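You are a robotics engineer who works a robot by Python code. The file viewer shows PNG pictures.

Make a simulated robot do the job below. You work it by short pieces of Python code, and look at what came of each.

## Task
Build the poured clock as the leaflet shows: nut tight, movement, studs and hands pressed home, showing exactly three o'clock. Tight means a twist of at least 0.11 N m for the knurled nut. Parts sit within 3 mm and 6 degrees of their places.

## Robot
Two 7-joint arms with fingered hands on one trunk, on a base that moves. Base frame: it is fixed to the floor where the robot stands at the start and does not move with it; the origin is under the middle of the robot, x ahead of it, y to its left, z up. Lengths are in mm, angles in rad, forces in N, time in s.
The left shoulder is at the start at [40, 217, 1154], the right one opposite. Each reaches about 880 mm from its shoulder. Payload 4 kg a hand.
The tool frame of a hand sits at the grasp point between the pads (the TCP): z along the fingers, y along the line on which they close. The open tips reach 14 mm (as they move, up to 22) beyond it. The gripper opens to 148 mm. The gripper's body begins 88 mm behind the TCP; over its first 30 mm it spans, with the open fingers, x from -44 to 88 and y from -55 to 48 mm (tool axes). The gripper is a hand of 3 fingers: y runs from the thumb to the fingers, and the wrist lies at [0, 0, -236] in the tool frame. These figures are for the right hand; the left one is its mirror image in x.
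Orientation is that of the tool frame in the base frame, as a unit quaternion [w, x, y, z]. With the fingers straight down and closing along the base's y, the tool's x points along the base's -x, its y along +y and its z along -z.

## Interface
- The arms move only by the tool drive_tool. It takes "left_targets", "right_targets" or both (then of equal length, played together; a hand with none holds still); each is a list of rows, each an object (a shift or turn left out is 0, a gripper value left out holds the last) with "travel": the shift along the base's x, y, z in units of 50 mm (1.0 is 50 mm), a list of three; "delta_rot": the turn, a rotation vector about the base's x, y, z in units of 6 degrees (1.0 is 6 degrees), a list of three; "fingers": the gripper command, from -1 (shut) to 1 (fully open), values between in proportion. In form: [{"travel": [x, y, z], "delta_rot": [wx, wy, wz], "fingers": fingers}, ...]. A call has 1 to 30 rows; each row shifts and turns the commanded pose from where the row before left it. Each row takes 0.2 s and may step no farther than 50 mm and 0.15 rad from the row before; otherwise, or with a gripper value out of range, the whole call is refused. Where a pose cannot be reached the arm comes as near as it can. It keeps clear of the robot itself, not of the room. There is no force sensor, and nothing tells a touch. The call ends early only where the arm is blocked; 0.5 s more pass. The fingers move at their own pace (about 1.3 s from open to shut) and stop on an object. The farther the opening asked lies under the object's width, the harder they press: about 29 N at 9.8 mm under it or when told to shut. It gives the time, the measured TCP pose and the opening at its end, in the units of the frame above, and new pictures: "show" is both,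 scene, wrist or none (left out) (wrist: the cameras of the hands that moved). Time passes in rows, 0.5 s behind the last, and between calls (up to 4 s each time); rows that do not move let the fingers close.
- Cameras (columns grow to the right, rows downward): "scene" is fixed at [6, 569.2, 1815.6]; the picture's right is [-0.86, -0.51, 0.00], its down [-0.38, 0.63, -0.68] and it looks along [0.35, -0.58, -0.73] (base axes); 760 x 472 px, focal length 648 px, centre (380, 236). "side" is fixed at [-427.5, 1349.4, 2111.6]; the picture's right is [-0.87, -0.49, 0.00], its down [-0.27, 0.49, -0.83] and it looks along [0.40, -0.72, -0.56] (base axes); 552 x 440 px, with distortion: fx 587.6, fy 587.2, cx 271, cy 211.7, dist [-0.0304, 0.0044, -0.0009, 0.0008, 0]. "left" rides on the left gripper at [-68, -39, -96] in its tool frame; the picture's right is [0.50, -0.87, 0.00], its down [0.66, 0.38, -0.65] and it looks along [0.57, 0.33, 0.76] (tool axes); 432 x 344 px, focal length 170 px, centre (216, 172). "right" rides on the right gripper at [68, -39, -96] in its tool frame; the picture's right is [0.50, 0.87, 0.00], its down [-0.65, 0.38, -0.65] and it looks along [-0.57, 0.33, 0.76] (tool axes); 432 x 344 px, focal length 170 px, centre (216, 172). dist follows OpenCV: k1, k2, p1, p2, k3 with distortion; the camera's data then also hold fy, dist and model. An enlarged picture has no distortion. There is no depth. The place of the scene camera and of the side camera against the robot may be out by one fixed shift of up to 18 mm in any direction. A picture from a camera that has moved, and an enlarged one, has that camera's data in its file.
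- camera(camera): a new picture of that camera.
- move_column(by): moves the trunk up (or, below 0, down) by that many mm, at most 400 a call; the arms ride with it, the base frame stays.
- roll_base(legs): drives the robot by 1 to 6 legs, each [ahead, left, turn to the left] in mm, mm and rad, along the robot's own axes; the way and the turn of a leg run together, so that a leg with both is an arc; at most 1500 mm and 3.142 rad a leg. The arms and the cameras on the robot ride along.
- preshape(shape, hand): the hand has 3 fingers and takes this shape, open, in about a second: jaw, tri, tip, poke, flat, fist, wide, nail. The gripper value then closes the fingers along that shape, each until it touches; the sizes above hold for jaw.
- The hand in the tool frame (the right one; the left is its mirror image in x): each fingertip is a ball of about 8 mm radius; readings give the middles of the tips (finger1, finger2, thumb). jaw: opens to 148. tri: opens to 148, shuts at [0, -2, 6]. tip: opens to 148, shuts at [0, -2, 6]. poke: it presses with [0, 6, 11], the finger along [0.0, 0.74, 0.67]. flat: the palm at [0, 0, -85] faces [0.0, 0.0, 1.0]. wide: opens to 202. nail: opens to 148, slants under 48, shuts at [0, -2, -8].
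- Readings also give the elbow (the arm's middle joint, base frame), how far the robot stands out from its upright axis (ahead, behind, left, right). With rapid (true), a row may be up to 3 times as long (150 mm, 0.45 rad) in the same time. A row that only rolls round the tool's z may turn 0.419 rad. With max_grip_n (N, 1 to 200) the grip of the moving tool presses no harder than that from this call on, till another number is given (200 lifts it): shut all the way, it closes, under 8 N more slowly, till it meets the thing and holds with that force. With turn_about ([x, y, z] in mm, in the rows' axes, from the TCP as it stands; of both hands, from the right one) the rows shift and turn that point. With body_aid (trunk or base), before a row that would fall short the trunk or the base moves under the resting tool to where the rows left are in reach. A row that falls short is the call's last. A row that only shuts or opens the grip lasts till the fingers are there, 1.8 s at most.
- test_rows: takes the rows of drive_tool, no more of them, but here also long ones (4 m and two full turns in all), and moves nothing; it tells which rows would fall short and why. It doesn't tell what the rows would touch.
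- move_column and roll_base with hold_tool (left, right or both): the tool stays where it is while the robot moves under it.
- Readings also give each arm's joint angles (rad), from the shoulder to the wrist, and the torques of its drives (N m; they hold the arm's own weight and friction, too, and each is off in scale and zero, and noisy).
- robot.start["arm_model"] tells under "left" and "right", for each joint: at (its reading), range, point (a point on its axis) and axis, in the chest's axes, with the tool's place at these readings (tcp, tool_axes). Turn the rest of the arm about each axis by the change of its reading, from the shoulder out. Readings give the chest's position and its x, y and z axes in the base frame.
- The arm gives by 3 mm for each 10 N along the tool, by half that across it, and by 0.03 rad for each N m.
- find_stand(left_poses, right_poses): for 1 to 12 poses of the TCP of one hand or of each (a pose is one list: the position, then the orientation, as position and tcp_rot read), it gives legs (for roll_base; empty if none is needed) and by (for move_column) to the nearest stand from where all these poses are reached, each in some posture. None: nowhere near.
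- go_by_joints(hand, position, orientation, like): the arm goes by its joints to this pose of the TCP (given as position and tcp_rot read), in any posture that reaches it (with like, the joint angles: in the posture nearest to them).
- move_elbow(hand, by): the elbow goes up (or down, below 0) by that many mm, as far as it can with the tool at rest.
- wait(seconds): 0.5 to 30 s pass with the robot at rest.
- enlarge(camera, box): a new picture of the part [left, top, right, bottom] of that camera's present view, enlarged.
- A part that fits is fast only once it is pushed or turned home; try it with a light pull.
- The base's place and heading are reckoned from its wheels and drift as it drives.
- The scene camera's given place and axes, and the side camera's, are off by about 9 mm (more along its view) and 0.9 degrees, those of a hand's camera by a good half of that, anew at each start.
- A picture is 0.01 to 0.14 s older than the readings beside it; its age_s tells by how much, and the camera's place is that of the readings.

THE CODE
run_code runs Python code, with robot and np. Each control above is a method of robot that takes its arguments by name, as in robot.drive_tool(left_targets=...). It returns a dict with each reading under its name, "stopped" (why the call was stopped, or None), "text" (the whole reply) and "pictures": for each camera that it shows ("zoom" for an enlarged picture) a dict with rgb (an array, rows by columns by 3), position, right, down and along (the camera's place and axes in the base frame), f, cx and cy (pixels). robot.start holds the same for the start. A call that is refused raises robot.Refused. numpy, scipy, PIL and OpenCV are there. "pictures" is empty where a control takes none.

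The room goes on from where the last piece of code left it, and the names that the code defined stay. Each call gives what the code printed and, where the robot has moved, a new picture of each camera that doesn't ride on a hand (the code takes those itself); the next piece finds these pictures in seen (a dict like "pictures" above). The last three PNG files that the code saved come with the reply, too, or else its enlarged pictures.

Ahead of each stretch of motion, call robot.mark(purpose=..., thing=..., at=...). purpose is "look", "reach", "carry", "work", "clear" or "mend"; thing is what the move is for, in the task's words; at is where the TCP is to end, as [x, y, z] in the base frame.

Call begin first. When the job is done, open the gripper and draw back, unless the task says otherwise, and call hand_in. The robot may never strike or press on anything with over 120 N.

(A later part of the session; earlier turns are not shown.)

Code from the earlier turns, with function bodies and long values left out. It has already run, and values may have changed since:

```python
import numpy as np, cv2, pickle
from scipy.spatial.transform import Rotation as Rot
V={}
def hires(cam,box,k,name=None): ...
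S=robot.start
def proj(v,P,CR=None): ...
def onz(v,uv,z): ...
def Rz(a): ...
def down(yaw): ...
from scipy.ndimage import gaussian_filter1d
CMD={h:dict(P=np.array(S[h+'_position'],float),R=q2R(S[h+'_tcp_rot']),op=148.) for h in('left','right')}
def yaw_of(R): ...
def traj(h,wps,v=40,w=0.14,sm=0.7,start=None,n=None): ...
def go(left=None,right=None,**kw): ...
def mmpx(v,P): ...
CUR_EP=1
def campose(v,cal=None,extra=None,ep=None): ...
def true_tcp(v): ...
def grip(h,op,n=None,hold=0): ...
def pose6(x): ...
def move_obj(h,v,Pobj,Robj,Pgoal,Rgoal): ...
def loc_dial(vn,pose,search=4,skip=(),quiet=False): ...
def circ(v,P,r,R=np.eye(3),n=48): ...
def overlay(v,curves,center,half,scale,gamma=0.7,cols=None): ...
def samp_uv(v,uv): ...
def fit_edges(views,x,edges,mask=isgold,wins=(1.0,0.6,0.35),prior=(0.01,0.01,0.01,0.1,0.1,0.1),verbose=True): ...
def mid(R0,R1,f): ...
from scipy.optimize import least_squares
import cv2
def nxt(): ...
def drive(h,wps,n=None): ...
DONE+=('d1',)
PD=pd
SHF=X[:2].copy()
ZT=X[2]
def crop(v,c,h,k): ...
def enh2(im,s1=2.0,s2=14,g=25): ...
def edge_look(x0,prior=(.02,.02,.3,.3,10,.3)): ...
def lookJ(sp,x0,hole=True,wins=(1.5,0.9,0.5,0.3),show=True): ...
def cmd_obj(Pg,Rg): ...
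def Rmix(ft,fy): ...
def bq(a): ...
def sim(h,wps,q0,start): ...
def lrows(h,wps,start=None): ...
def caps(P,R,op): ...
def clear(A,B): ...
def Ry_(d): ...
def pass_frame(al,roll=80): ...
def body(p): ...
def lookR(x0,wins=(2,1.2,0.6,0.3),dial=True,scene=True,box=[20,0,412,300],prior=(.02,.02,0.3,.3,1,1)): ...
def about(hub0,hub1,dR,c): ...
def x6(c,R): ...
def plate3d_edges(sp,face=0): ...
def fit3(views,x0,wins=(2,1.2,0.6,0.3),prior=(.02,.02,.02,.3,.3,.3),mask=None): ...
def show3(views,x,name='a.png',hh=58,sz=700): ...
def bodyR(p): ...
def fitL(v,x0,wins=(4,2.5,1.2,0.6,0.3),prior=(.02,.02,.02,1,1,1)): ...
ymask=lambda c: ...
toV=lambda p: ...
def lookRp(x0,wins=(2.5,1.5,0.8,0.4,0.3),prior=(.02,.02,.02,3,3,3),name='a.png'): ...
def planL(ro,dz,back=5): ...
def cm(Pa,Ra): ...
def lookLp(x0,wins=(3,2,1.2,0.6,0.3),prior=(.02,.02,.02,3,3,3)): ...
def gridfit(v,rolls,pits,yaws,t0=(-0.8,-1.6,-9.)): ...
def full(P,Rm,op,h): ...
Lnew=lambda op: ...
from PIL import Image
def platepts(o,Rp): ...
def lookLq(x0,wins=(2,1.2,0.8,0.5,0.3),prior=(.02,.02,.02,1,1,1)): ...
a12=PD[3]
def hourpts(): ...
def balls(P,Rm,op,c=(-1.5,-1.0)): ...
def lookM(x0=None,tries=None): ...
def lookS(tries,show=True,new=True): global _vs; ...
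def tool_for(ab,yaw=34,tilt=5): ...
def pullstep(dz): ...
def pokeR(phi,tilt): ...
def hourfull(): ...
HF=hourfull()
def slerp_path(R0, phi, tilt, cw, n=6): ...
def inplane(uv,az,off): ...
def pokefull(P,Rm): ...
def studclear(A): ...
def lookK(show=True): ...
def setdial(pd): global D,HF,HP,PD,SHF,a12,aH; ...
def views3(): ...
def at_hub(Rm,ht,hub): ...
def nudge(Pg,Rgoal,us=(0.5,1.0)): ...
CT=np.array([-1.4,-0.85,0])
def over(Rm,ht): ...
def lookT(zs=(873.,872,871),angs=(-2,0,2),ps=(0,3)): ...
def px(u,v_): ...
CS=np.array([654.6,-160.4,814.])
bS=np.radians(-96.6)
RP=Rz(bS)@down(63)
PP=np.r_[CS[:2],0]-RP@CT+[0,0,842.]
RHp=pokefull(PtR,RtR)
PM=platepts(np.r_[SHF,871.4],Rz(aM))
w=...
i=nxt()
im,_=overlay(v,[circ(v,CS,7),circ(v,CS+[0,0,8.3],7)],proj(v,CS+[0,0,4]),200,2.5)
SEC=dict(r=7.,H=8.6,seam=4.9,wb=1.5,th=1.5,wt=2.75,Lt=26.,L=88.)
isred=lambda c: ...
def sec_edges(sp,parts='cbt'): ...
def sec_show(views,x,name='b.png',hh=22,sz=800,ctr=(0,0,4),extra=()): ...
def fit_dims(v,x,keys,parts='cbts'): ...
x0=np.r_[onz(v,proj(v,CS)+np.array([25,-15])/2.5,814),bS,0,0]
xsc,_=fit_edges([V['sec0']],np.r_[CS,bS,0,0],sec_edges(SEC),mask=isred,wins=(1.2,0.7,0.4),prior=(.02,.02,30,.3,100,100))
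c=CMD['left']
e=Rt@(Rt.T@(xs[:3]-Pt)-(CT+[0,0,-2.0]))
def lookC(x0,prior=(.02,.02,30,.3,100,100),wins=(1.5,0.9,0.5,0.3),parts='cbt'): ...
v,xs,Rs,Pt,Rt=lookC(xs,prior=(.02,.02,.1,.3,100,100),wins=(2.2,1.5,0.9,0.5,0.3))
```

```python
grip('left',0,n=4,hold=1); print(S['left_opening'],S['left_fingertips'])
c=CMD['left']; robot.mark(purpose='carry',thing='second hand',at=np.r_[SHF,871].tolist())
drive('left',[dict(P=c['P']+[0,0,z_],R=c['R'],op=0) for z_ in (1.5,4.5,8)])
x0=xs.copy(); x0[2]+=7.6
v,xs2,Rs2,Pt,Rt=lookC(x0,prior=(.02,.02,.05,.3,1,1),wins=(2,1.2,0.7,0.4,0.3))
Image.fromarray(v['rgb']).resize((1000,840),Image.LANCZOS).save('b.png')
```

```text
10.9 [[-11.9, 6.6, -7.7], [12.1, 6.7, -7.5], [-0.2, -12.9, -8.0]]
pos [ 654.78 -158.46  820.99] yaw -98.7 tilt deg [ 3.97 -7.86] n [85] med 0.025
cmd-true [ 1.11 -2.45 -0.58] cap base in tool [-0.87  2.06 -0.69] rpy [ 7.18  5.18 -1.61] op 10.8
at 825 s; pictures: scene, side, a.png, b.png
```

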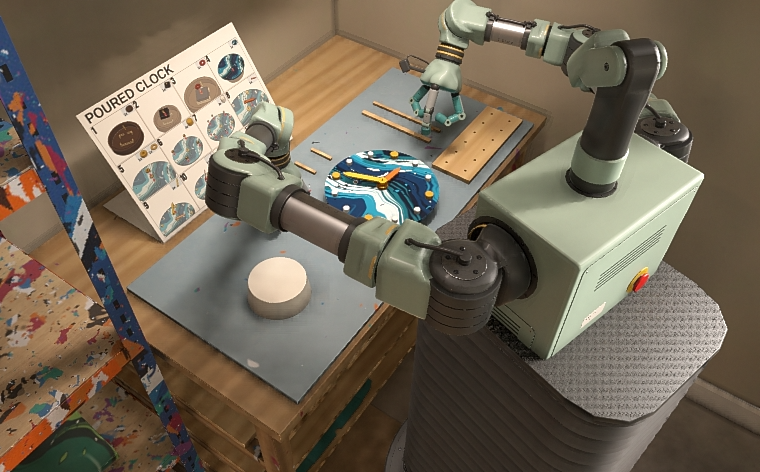

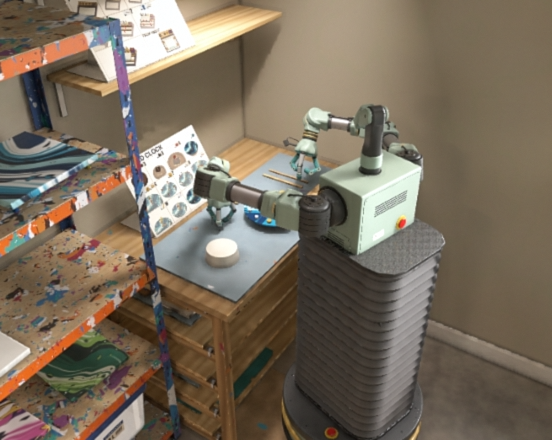

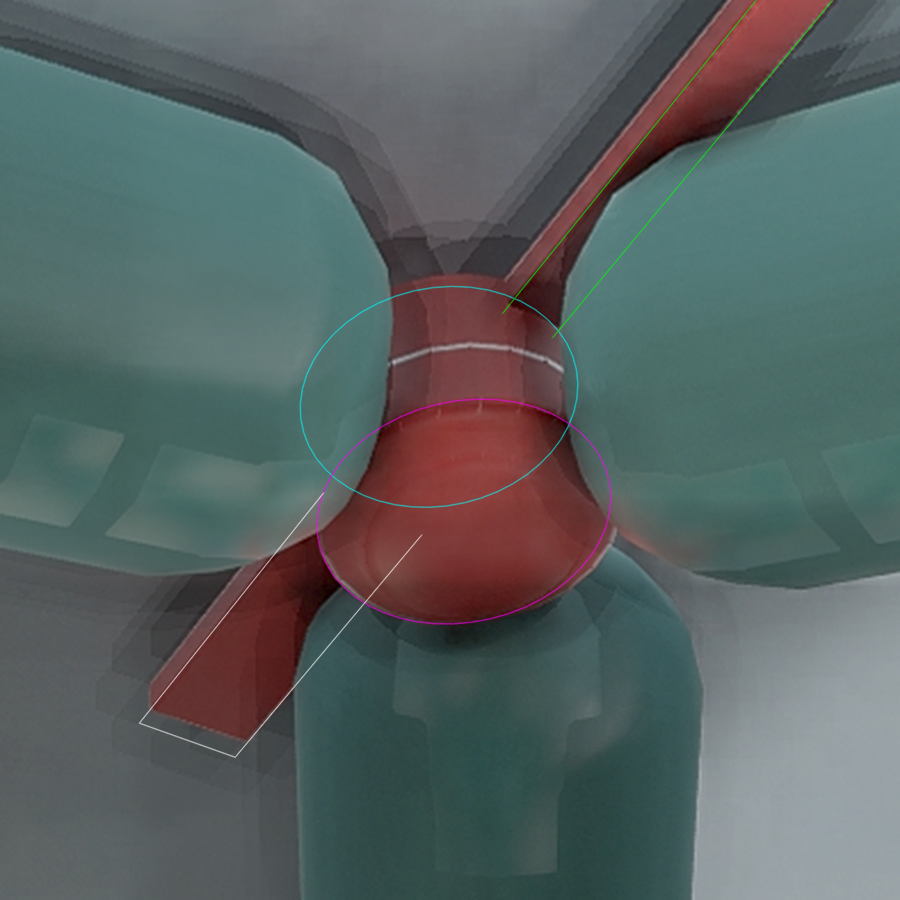

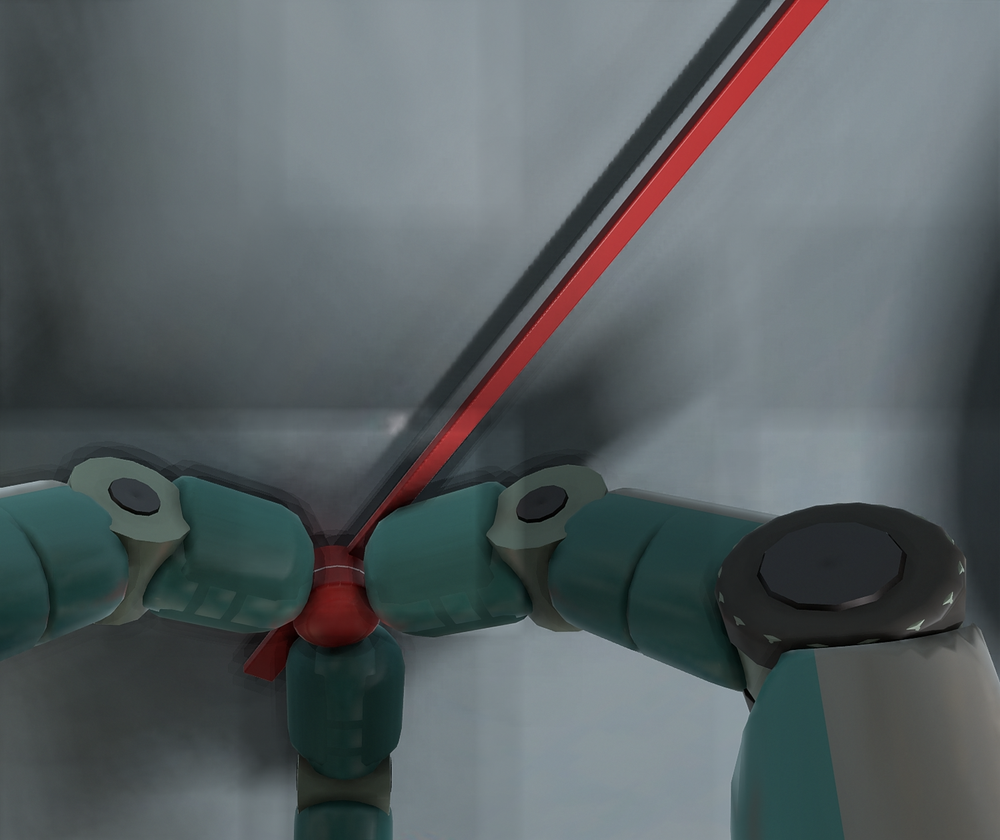

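```python
im=cv2.GaussianBlur(v['rgb'],(0,0),1.5).astype(float)
FM=((im[...,1]>im[...,0]*1.25+3)&(im[...,2]>im[...,0]*1.15)); FM[:650]=False
FM=cv2.morphologyEx(FM.astype(np.uint8),cv2.MORPH_CLOSE,np.ones((9,9),np.uint8)); FM=cv2.morphologyEx(FM,cv2.MORPH_OPEN,np.ones((9,9),np.uint8))
FMd=cv2.dilate(FM,cv2.getStructuringElement(cv2.MORPH_ELLIPSE,(13,13))); FMv=dict(f=v['f'],cx=v['cx'],cy=v['cy'])
def visL(w,X):
    uv=proj(w,X); u=((uv-[w['cx'],w['cy']])/w['f']*FMv['f']+[FMv['cx'],FMv['cy']]).round().astype(int)
    ins=(u[:,0]>=0)&(u[:,1]>=0)&(u[:,0]<FMd.shape[1])&(u[:,1]<FMd.shape[0]); o=np.ones(len(X),bool); o[ins]=FMd[u[ins,1],u[ins,0]]==0; return o
def visG(w,X,A):
    C=campose(w)[0]; d=X-C; L=np.linalg.norm(d,axis=1); d=d/L[:,None]; q=A[0]-C; t_=d@q.T
    dist=np.sqrt(np.maximum((q**2).sum(1)[None]-t_**2,0)); return ~((dist<A[1][None]+1.0)&(t_<L[:,None]+3)).any(1)
def fit_sec(views,x,A=None,wins=(1.2,0.7,0.4,0.3),prior=(.02,.02,.02,.3,1,1),verbose=True,usemask=True):
    x=np.array(x,float); x0=x.copy()
    for win in wins:
        obs=[]
        for w in views:
            R=pose6(x); C=campose(w)[0]; P,Tn=sec_edges(SEC,'cbts')(R.T@(C-x[:3])); X=P@R.T+x[:3]; uv=proj(w,X); H_,W_=w['rgb'].shape[:2]
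            k=(uv[:,0]>15)&(uv[:,1]>15)&(uv[:,0]<W_-15)&(uv[:,1]<H_-15)
            if w['cam']=='left' and usemask: k&=visL(w,X)
            elif A is not None: k&=visG(w,X,A)
            P,Tn,X,uv=P[k],Tn[k],X[k],uv[k]
            if len(P)<3: continue
            tv=proj(w,X+0.1*Tn@R.T)-uv; tv/=np.linalg.norm(tv,axis=1)[:,None]; nv=np.c_[-tv[:,1],tv[:,0]]; mp=mmpx(w,x[:3]); ts=np.arange(-win-0.4,win+0.41,0.04)
            c=np.mean([samp_uv(w,uv[:,None]+nv[:,None]*(ts/mp)[None,:,None]+tv[:,None]*o/mp) for o in(-0.3,0,0.3)],0)
            lg=np.log(c+12); g=np.linalg.norm(gaussian_filter1d(lg,3,axis=1,order=1),axis=2)[:,10:-10]
            sm_=np.abs(P[:,2]-SEC['seam'])<1e-6; g[sm_]=(-gaussian_filter1d(lg[...,1],3,axis=1,order=2))[sm_][:,10:-10]*3
            i=g.argmax(1); kk=np.arange(len(i)); ok=(i>0)&(i<g.shape[1]-1)&(g.max(1)>0.008)&(isred(c[kk,i+2])|isred(c[kk,i+18]))
            obs.append((w,P[ok],(uv+nv*(ts[10:-10][i]/mp)[:,None])[ok],nv[ok],mp))
        def res(x):
            R=pose6(x); return np.r_[np.concatenate([((proj(w,P@R.T+x[:3])-u)*n).sum(1)*mp for w,P,u,n,mp in obs]),(x-x0)*prior]
        s_=least_squares(res,x,loss='cauchy',f_scale=0.06+0.1*win); x=s_.x
    n_=[len(o[1]) for o in obs]; med=np.median(np.abs(s_.fun[:-6]))
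    if verbose: print('pos',x[:3],'yaw %.1f'%np.degrees(x[3]),'tilt',np.degrees(x[4:]),'n',n_,'med %.3f'%med)
    return x,pose6(x),sum(n_),med
for dz in (-2.4,-1.5,-0.7):
    x0=x6(Pt+Rt@(CT+[0,0,dz]),Rt@down(63).T); xs2,Rs2,_,_=fit_sec([v],x0)
    print('   in tool',Rt.T@(xs2[:3]-Pt),Rot.from_matrix(down(63)@Rt.T@Rs2).as_euler('xyz',degrees=True))
sec_show([v],xs2,'a.png',sz=900); o=v['rgb'].copy(); o[FMd>0]//=3; Image.fromarray(o[600:1100,250:850]).save('b.png')
```

```text
pos [ 655.46 -161.71  824.33] yaw -97.3 tilt [ 0.13 -5.1 ] n [53] med 0.077
   in tool [-3.25 -0.27 -4.02] [ 5.04  0.86 -0.48]
pos [ 655.06 -163.58  825.86] yaw -94.2 tilt [-5.29  0.67] n [58] med 0.041
   in tool [-3.95 -2.05 -5.55] [-0.29 -5.24  2.61]
pos [ 652.65 -160.3   819.17] yaw -97.0 tilt [2.64 6.08] n [53] med 0.030
   in tool [-0.12 -0.65  1.13] [-6.37  1.96 -0.33]
at 825 s; pictures: a.png, b.png
```

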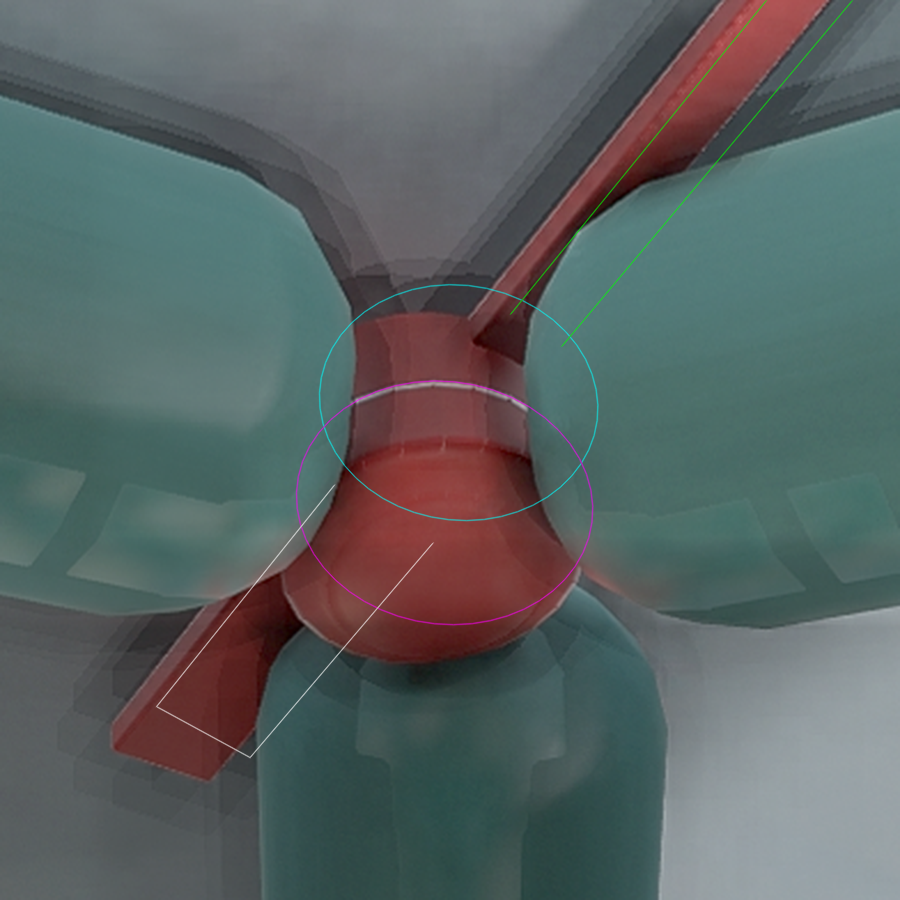

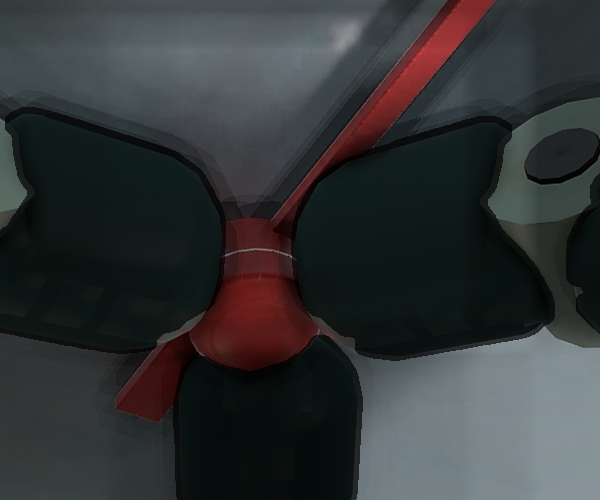

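```python
out=[]
for dz in (-4.5,-3.5,-2.5):
  for ro in (0,4,8):
    for pi_ in (-3,0,3):
        R0=Rt@down(63).T@Rot.from_euler('xyz',[ro,pi_,-1],degrees=True).as_matrix(); p0=Pt+Rt@(CT+[0,0,dz-8])-R0[:,2]*8
        xx,Rr_,n_,med=fit_sec([v],x6(p0,R0),wins=(1.5,1.0,0.6,0.4,0.3),prior=(.1,.1,.1,1,2,2),verbose=False); out.append(((med+0.02)/n_**3,n_,med,xx,Rr_))
out.sort(key=lambda o:o[0])
for o in out[:6]: print(o[1],round(o[2],3),Rt.T@(o[3][:3]-Pt),'at ball height',Rt.T@(o[3][:3]+o[4][:,2]*8-Pt),Rot.from_matrix(down(63)@Rt.T@o[4]).as_euler('xyz',degrees=True))
xs2,Rs2=out[0][3],out[0][4]; sec_show([v],xs2,'a.png',sz=900); sec_show([v],xs2,'b.png',sz=900,hh=50,ctr=(35,0,0))
```

```text
82 0.033 [-0.31  2.15  0.51] at ball height [ 0.41  1.26 -7.41] [ 7.51  3.45 -0.92]
80 0.034 [-0.43  2.06  0.36] at ball height [ 0.33  1.16 -7.55] [ 7.79  3.47 -0.93]
80 0.035 [-0.34  2.14  0.48] at ball height [ 0.41  1.23 -7.44] [ 7.72  3.51 -0.95]
60 0.029 [-3.35 -1.22 -5.19] at ball height [ -3.23  -1.28 -13.19] [ 1.   -0.03  0.51]
62 0.054 [-3.96 -1.67 -6.02] at ball height [ -3.79  -1.7  -14.02] [ 1.18 -0.41  0.66]
53 0.059 [-2.72  0.12 -3.29] at ball height [ -2.2   -0.32 -11.26] [ 4.8   1.17 -0.62]
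at 825 s; pictures: a.png, b.png
```

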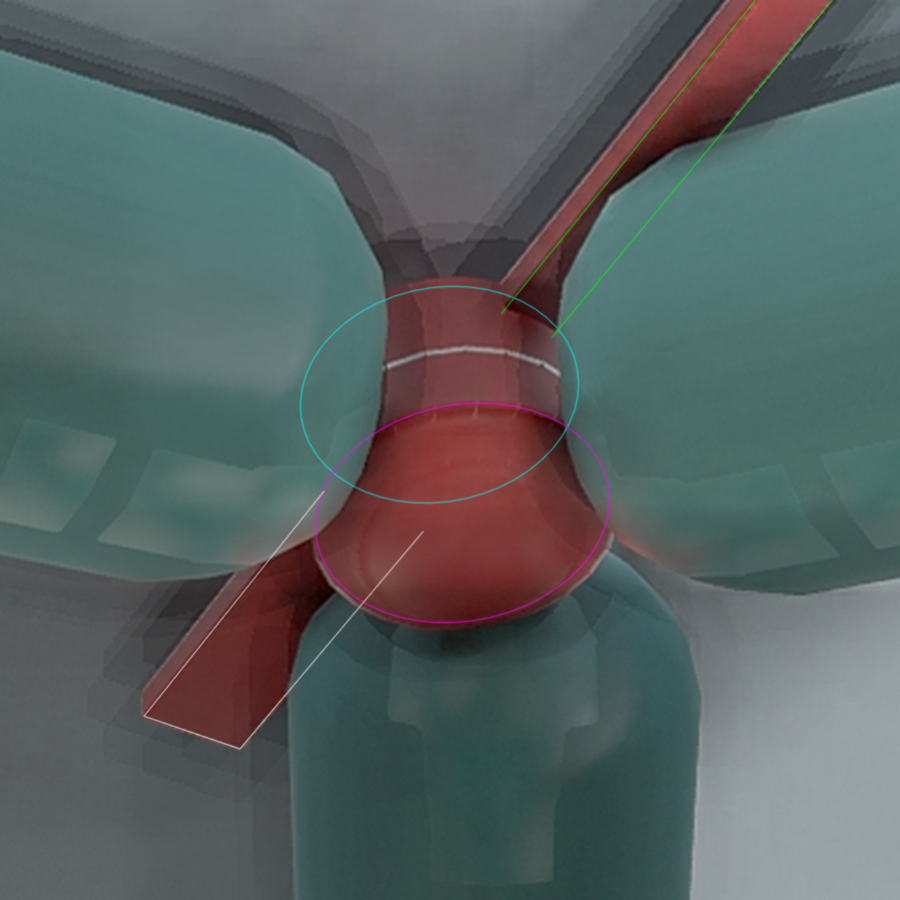

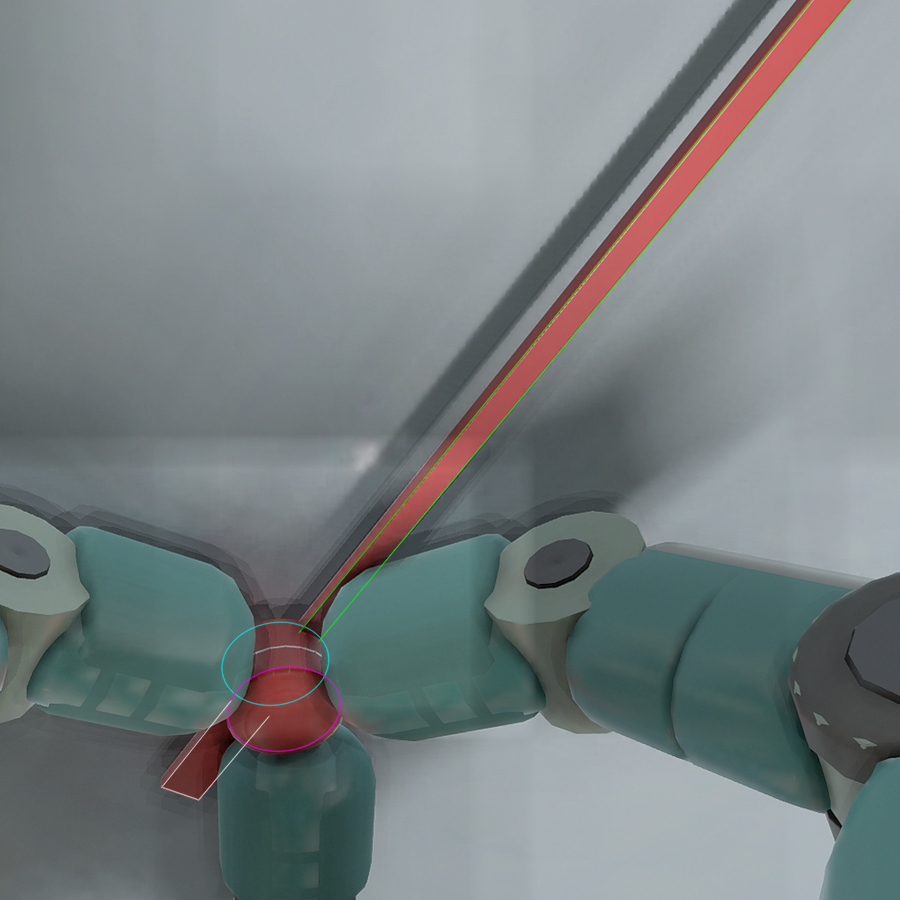

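```python
C_=campose(v)[0]; q=xs2[:3]+Rs2[:,2]*8; dirn=(q-C_)/np.linalg.norm(q-C_); dt=Rt.T@dirn; qt=Rt.T@(q-Pt); lam=((CT-qt)[:2]@dt[:2])/(dt[:2]@dt[:2]); print(lam,qt+lam*dt)
for pi_ in (0,2):
    R0=Rt@down(63).T@Rot.from_euler('xyz',[7,pi_,-0.5],degrees=True).as_matrix()
    xx,Rr_,n_,med=fit_sec([v],x6(q+lam*dirn-R0[:,2]*8,R0),wins=(1.0,0.6,0.4,0.3),prior=(.7,.7,.7,1,1,1))
    print(Rt.T@(xx[:3]-Pt),Rt.T@(xx[:3]+Rr_[:,2]*8-Pt),Rot.from_matrix(down(63)@Rt.T@Rr_).as_euler('xyz',degrees=True))
xs2,Rs2=xx,Rr_; sec_show([v],xs2,'a.png',sz=800)
Pg=np.r_[SHF,ZT+7]; g=move_obj('left',v,xs2[:3],Rs2,Pg,Rz(a12)); c=CMD['left']; print(g['P'],yaw_of(g['R']),g['R'][:,2])
wS=[dict(P=c['P']+[0,0,22],R=mid(c['R'],g['R'],0.02),v=10),dict(P=np.r_[c['P'][:2]+[-22,-22],886],R=mid(c['R'],g['R'],0.2),v=20,w=0.12),dict(P=np.r_[g['P'][:2]+[22,22],903],R=mid(c['R'],g['R'],0.92),v=26,w=0.12),dict(P=g['P']+[0,0,9],R=g['R'],v=12),dict(P=g['P'],v=6)]
tS,out,worst,zmin=sim('left',wS,S['left_joint angles'],c); print(len(tS),worst,out[-1][0].round(2))
loc=Rt.T@(xs2[:3]-Pt); Rl=Rt.T@Rs2
def secpts(p,Rm):
    X=np.array([[x_,0,1] for x_ in np.arange(-25,97,2.)]); return p+X@Rm.T,np.full(len(X),3.)
obst=(np.r_[PM[0],HF[0],[np.r_[SHF,876.]]],np.r_[PM[1],HF[1],1.5])
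for nm,fn in (('hands',lambda A:clear(A,obst)),('studs',studclear),('low',lambda A:A[0][:,2].min()),('right',lambda A:clear(A,RHp))): print(nm,[round(fn(secpts(p['P']+p['R']@loc,p['R']@Rl))) for p in tS])
print('right vs left',min(clear(full(p['P'],p['R'],11,'left'),RHp) for p in tS))
```

```text
-4.013253482336856 [ -1.85  -0.09 -10.44]
pos [ 654.4  -158.12  819.9 ] yaw -97.9 tilt [ 2.26 -7.43] n [80] med 0.039
[-0.36  2.13  0.4 ] [ 0.32  1.28 -7.52] [ 7.05  3.33 -0.87]
pos [ 655.3  -160.51  822.82] yaw -97.1 tilt [ 0.83 -6.9 ] n [82] med 0.063
[-2.44  0.65 -2.52] [ -1.71   0.01 -10.46] [ 6.74  1.76 -0.25]
[ 500.34 -323.22  881.53] 78.48523322424184 [ 0.06 -0.11 -0.99]
24 0.5669862088988505 [ 1.6   0.17 -1.73  1.58 -2.09  1.58  1.11]
hands [81, 78, 75, 72, 72, 75, 76, 74, 69, 63, 56, 48, 42, 36, 32, 30, 30, 30, 26, 20, 15, 10, 6, 5]
studs [44, 44, 45, 46, 47, 52, 55, 54, 50, 42, 36, 33, 35, 37, 38, 39, 41, 41, 40, 36, 32, 27, 22, 21]
low [823, 831, 841, 854, 869, 882, 889, 892, 893, 894, 896, 897, 898, 900, 901, 902, 904, 905, 904, 900, 896, 891, 886, 885]
right [276, 274, 272, 267, 262, 255, 248, 244, 240, 237, 234, 232, 230, 221, 209, 195, 181, 167, 156, 146, 138, 135, 135, 135]
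right vs left 93.63778964727005
at 825 s; pictures: a.png
```

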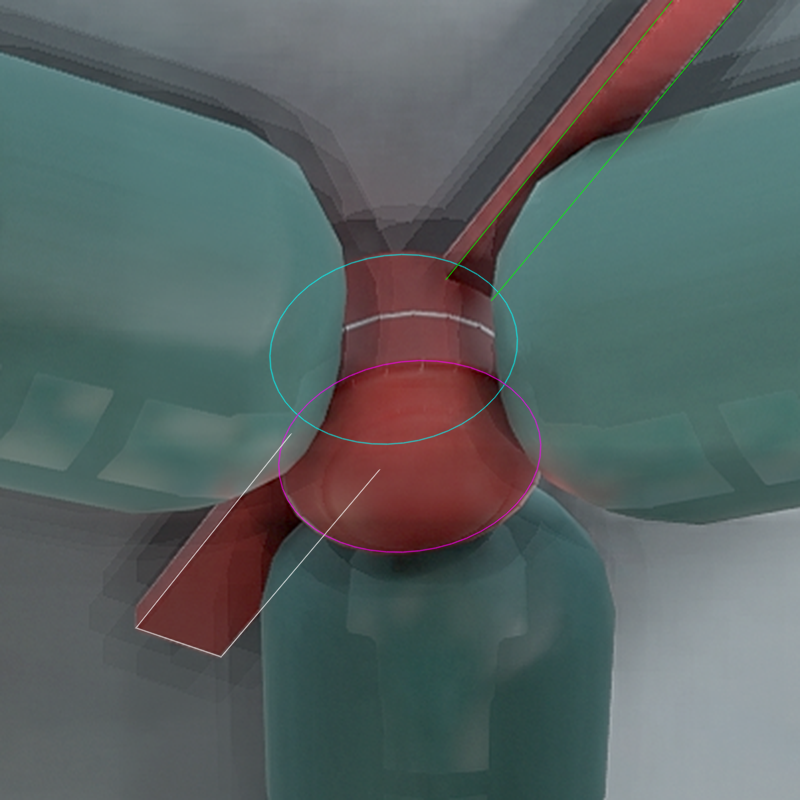

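```python
for p in tS[-5:]: pass
Pg=np.r_[SHF,ZT+8.5]; g=move_obj('left',v,xs2[:3],Rs2,Pg,Rz(a12))
wS=[dict(P=c['P']+[0,0,22],R=mid(c['R'],g['R'],0.02),v=10),dict(P=np.r_[c['P'][:2]+[-22,-22],886],R=mid(c['R'],g['R'],0.2),v=20,w=0.12),dict(P=np.r_[g['P'][:2]+[22,22],903],R=mid(c['R'],g['R'],0.92),v=26,w=0.12),dict(P=g['P']+[0,0,9],R=g['R'],v=12),dict(P=g['P'],v=6)]
go(left=traj('left',wS)); print(S['left_opening'])
LOC=(loc.copy(),Rl.copy())
def look2(x0=None,tight=False,show=True):
    global LOC
    i=nxt(); v=hires('left',[20,0,412,270],5,'l%d'%i); r=hires('right',[60,0,330,200],6,'r%d'%i); s=hires('scene',[335,140,435,215],6,'sc%d'%i)
    loc_dial('l%d'%i,PD,skip=DONE); loc_dial('r%d'%i,PD,skip=DONE); Pt,Rt=true_tcp(v); A=caps(Pt+Rt@CT,Rt,S['left_opening'])
    if x0 is None: x0=x6(Pt+Rt@LOC[0],Rt@LOC[1])
    x,R,_,_=fit_sec([v],x0,wins=(1.0,0.6,0.4),prior=(.7,.7,.7,1,1,1),verbose=False)
    x,R,_,_=fit_sec([v,r,s],x,A=A,wins=(1.0,0.6,0.4,0.3) if tight else (1.6,1.0,0.6,0.4,0.3),prior=(.05,.05,.05,1,1,1))
    LOC=(Rt.T@(x[:3]-Pt),Rt.T@R)
    print('cmd-true',CMD['left']['P']-Pt,'base-shaft',x[:2]-SHF,'z %.2f'%x[2],'angle from 12: %.2f'%((np.degrees(PD[3]-x[3])+180)%360-180),'in tool',LOC[0],'rpy',Rot.from_matrix(down(63)@LOC[1]).as_euler('xyz',degrees=True),'op',S['left_opening'])
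    if show: sec_show([v,r,s],x,'a.png',sz=650,hh=20,ctr=(0,0,0),extra=[(np.r_[SHF,ZT],1.0),(np.r_[SHF,871.4],9.)]); sec_show([v,r,s],x,'b.png',sz=650,hh=60,ctr=(35,0,0))
    return v,x,R,Pt,Rt,r,s
v,x,R,Pt,Rt,vr,s=look2()
```

```text
10.8
l341 n 16 med 0.09 max 0.89 e [ 1.42 -1.47 -0.07  0.22 -2.42 -1.37]
r341 n 23 med 0.04 max 1.01 e [-0.76  1.64 -0.47  0.85  3.08 -0.41]
pos [ 501.07 -319.29  886.86] yaw 15.6 tilt [ 2.74 -1.02] n [72, 34, 51] med 0.087
cmd-true [-0.19 -0.49 -0.83] base-shaft [ 2.12 -1.3 ] z 886.86 angle from 12: -0.62 in tool [-3.19 -0.09 -3.3 ] rpy [9.04 0.04 0.11] op 10.8
at 830 s; pictures: scene, side, a.png, b.png
```

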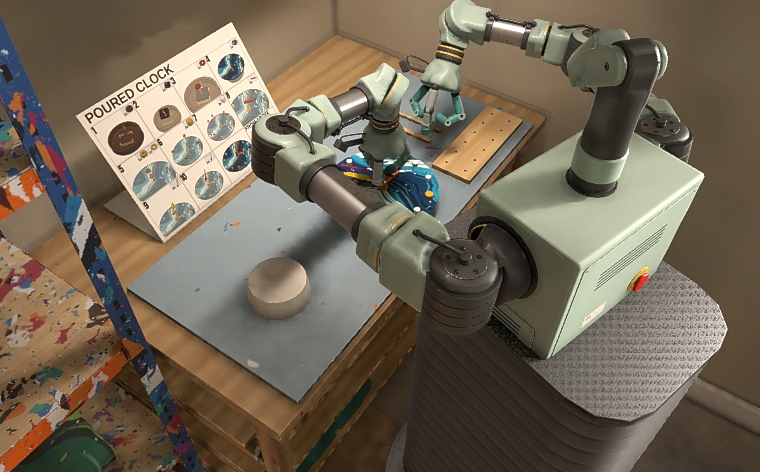

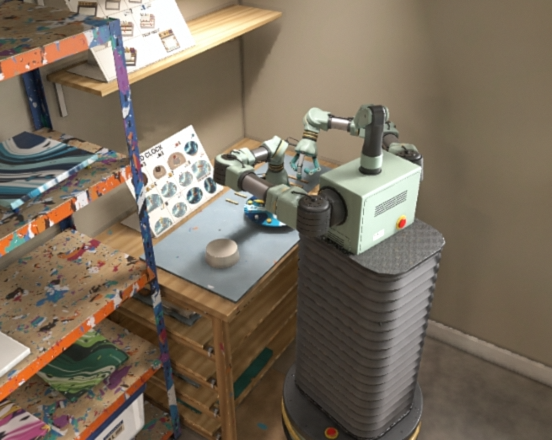

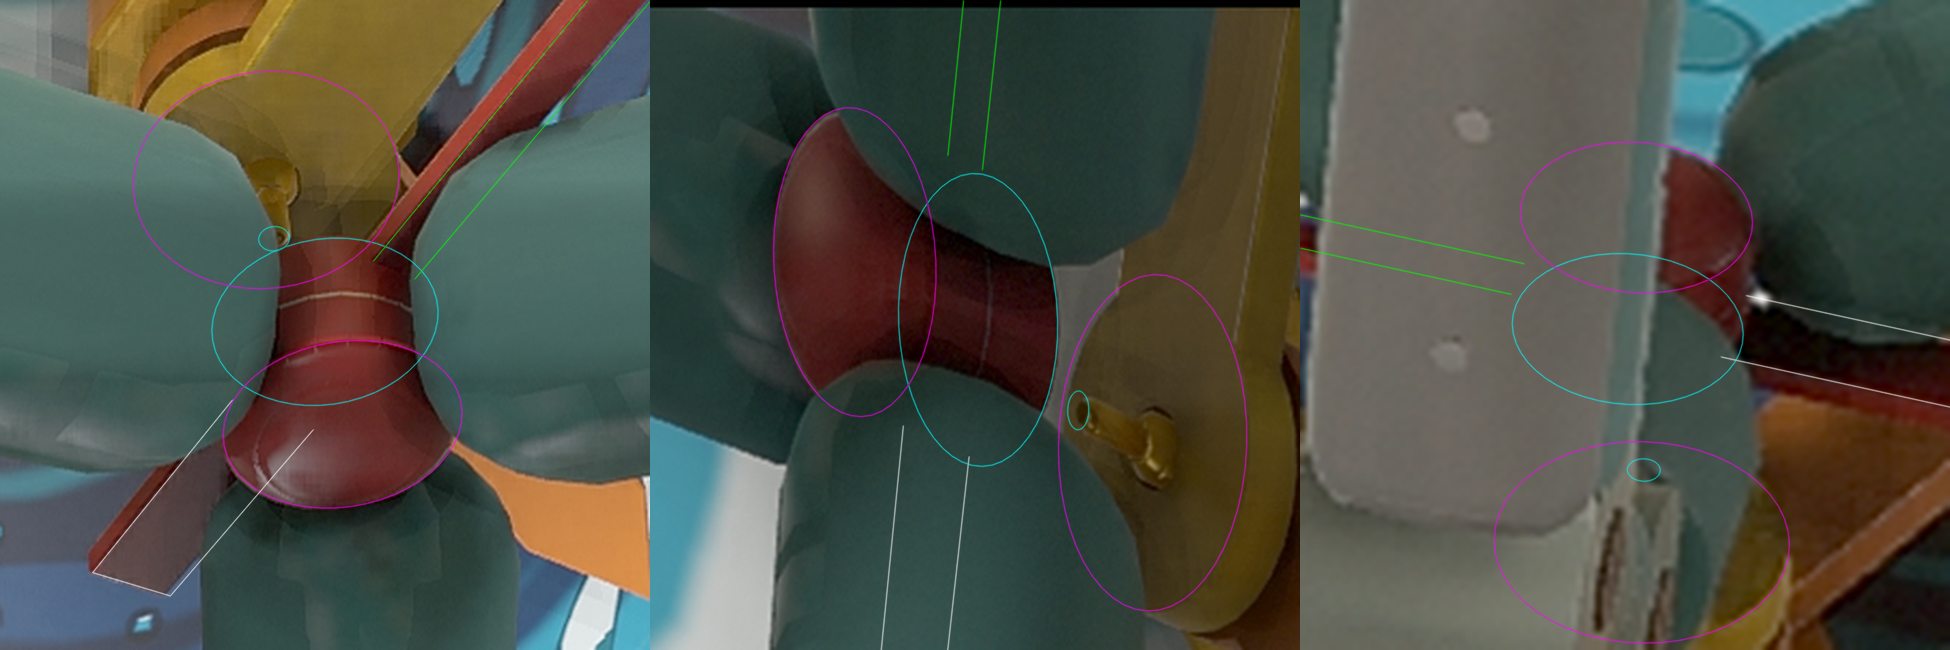

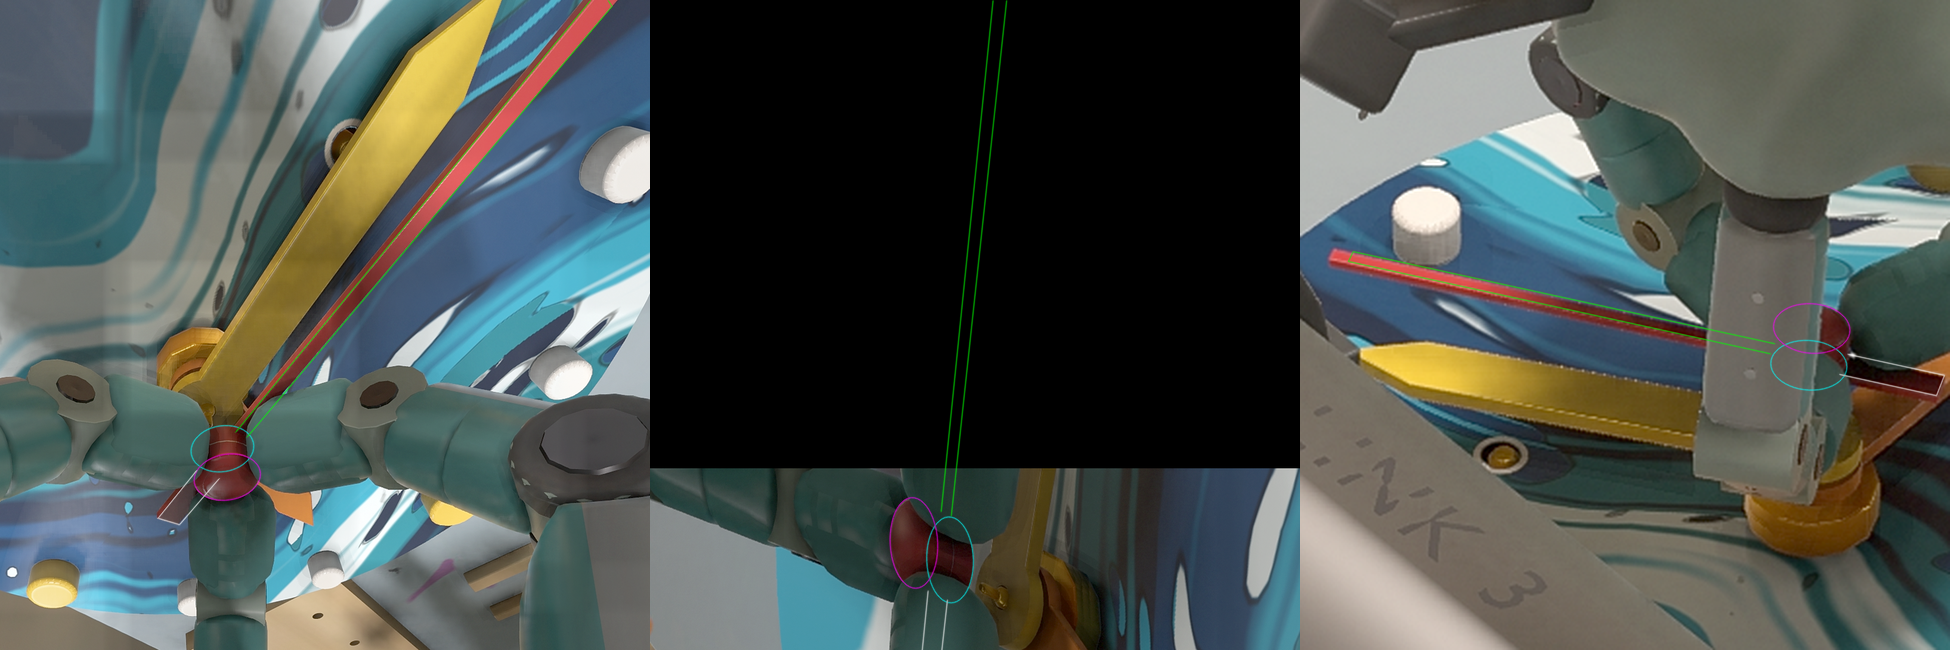

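```python
Pg=np.r_[SHF,878.9]; g=move_obj('left',v,x[:3],R,Pg,Rz(a12))
go(left=traj('left',[dict(P=g['P']+[0,0,3.5],R=g['R'],v=4),dict(P=g['P'],v=3)],sm=0.5))
v,x,R,Pt,Rt,vr,s=look2(tight=True)
```

```text
l342 n 14 med 0.08 max 0.46 e [-0.31 -0.95  0.    0.13 -0.43 -1.15]
r342 n 23 med 0.03 max 1.02 e [-0.82  1.64 -0.45  0.96  2.75 -0.77]
pos [ 498.19 -317.86  878.53] yaw 15.0 tilt [-0.58  0.13] n [64, 28, 41] med 0.071
cmd-true [ 0.57 -0.58 -0.43] base-shaft [-0.75  0.14] z 878.53 angle from 12: -0.04 in tool [-3.22 -0.08 -3.34] rpy [8.66 0.07 0.1 ] op 10.8
at 831 s; pictures: scene, side, a.png, b.png
```

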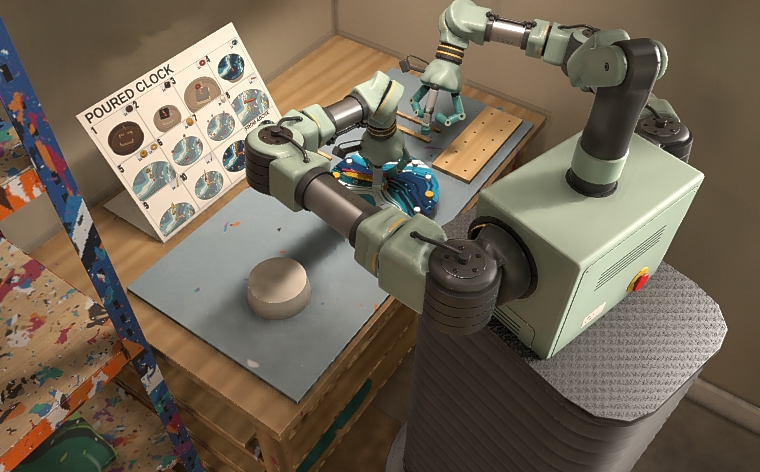

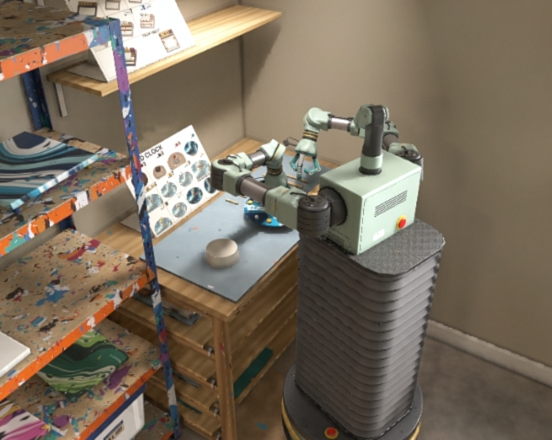

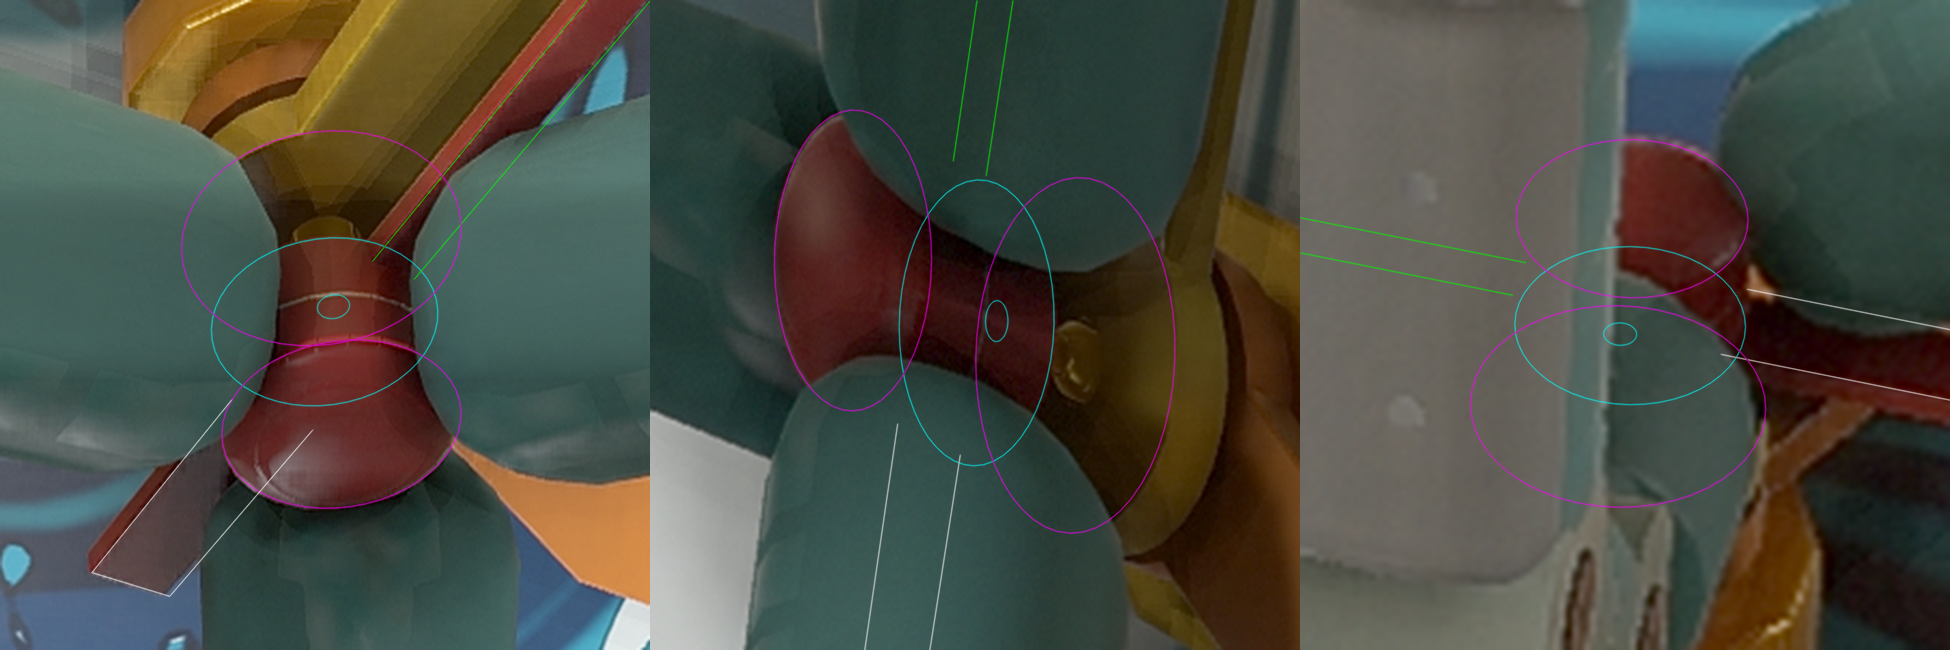

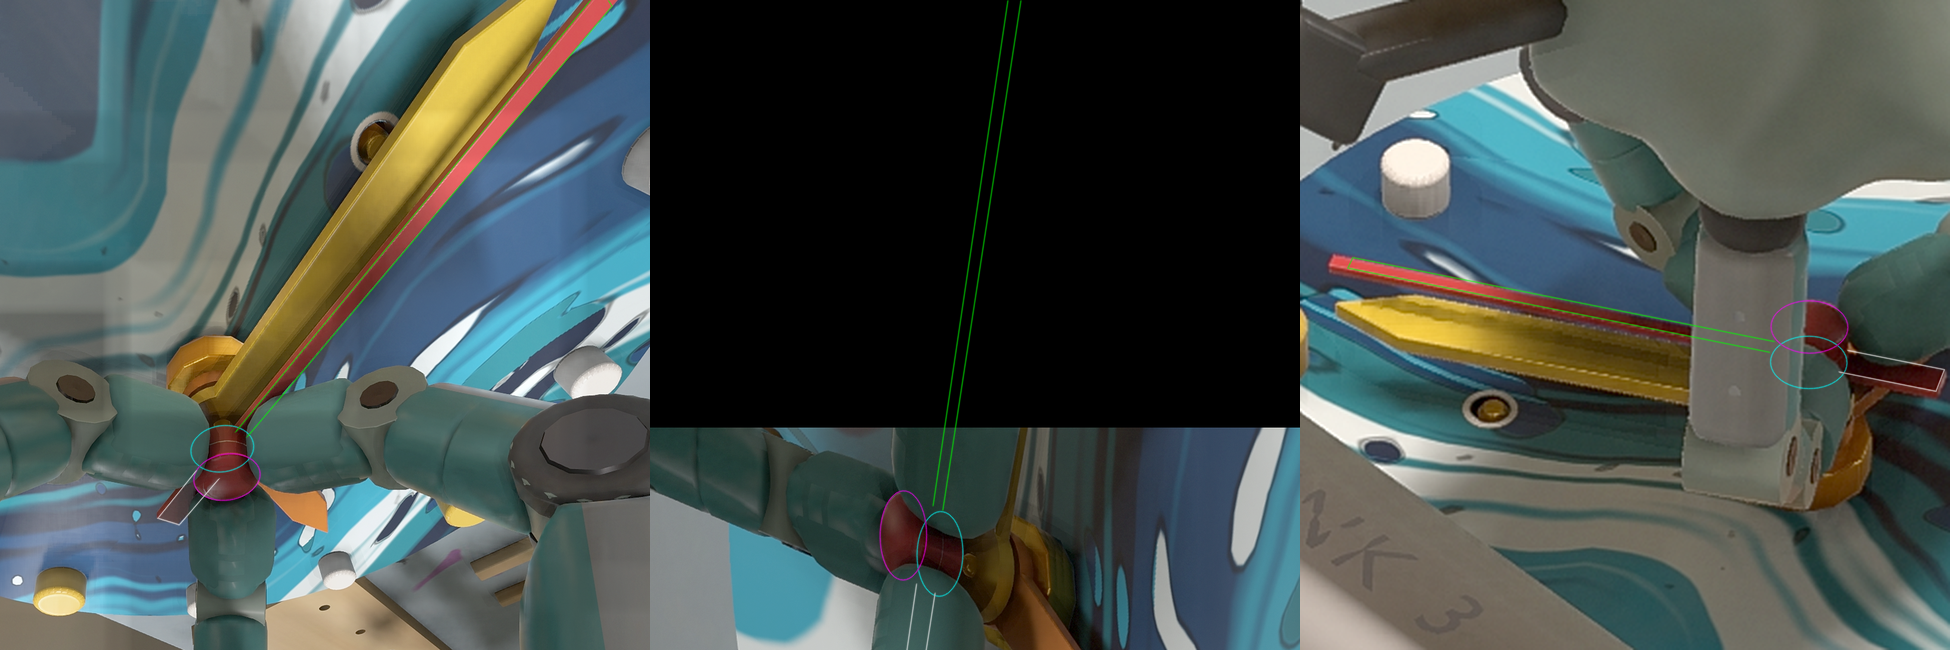

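```python
SH2=SHF+[0.06,-0.11]
c=CMD['left']; d=np.r_[SH2-x[:2],-0.7]
go(left=[dict(P=c['P']+d*u,R=c['R'],op=0) for u in (0.6,1.0)])
v,x,R,Pt,Rt,vr,s=look2(tight=True,show=False)
```

```text
l343 n 16 med 0.11 max 0.78 e [ 0.22 -2.82  0.01  0.05 -0.67 -1.89]
r343 n 23 med 0.03 max 1.04 e [-0.9   1.56 -0.39  0.98  2.49 -0.94]
pos [ 499.92 -317.99  877.35] yaw 15.0 tilt [-0.73 -0.  ] n [61, 35, 42] med 0.077
cmd-true [-0.36 -0.57  0.11] base-shaft [0.97 0.  ] z 877.35 angle from 12: -0.04 in tool [-3.32 -0.04 -3.44] rpy [ 8.47 -0.06  0.1 ] op 10.8
at 832 s; pictures: scene, side, 10186_zoom.png, 10187_zoom.png, 10188_zoom.png
```

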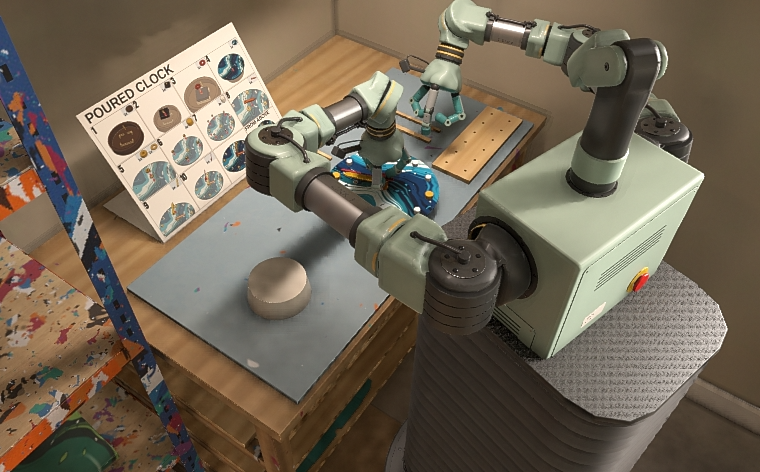

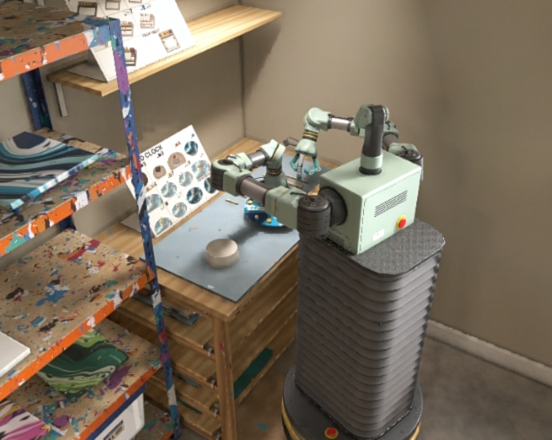

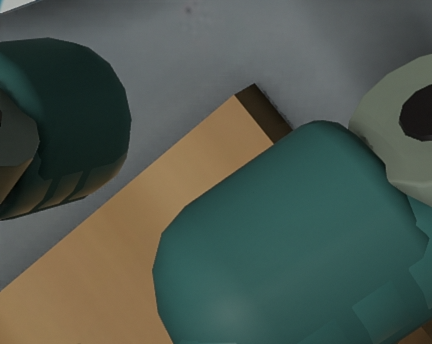

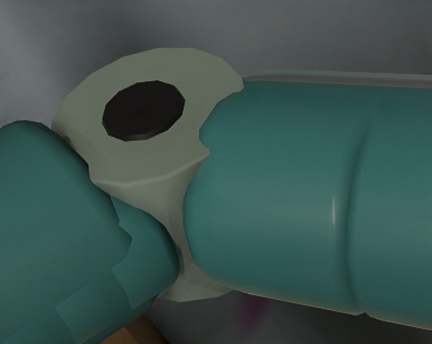

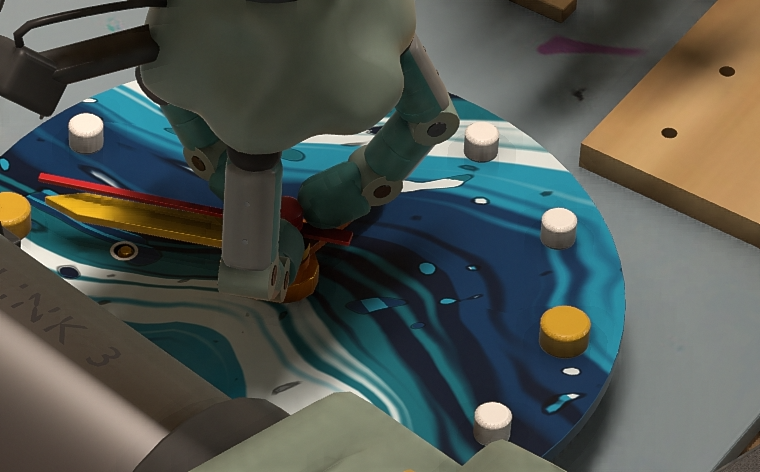

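```python
c=CMD['left']; d=np.r_[(SH2-x[:2])*0.5,0.15]
go(left=[dict(P=c['P']+d,R=c['R'],op=0)])
v,x,R,Pt,Rt,vr,s=look2(tight=True)
```

```text
l344 n 16 med 0.10 max 0.96 e [-0.32 -0.48 -0.86  0.42  0.06 -0.43]
r344 n 23 med 0.06 max 1.08 e [-0.88  1.56 -0.41  1.14  2.38 -0.91]
pos [ 499.02 -318.56  877.57] yaw 15.0 tilt [-0.41  0.15] n [60, 35, 41] med 0.078
cmd-true [ 0.04 -0.14 -0.04] base-shaft [ 0.08 -0.57] z 877.57 angle from 12: -0.02 in tool [-3.24 -0.01 -3.33] rpy [8.77 0.06 0.07] op 10.8
at 832 s; pictures: scene, side, a.png, b.png
```

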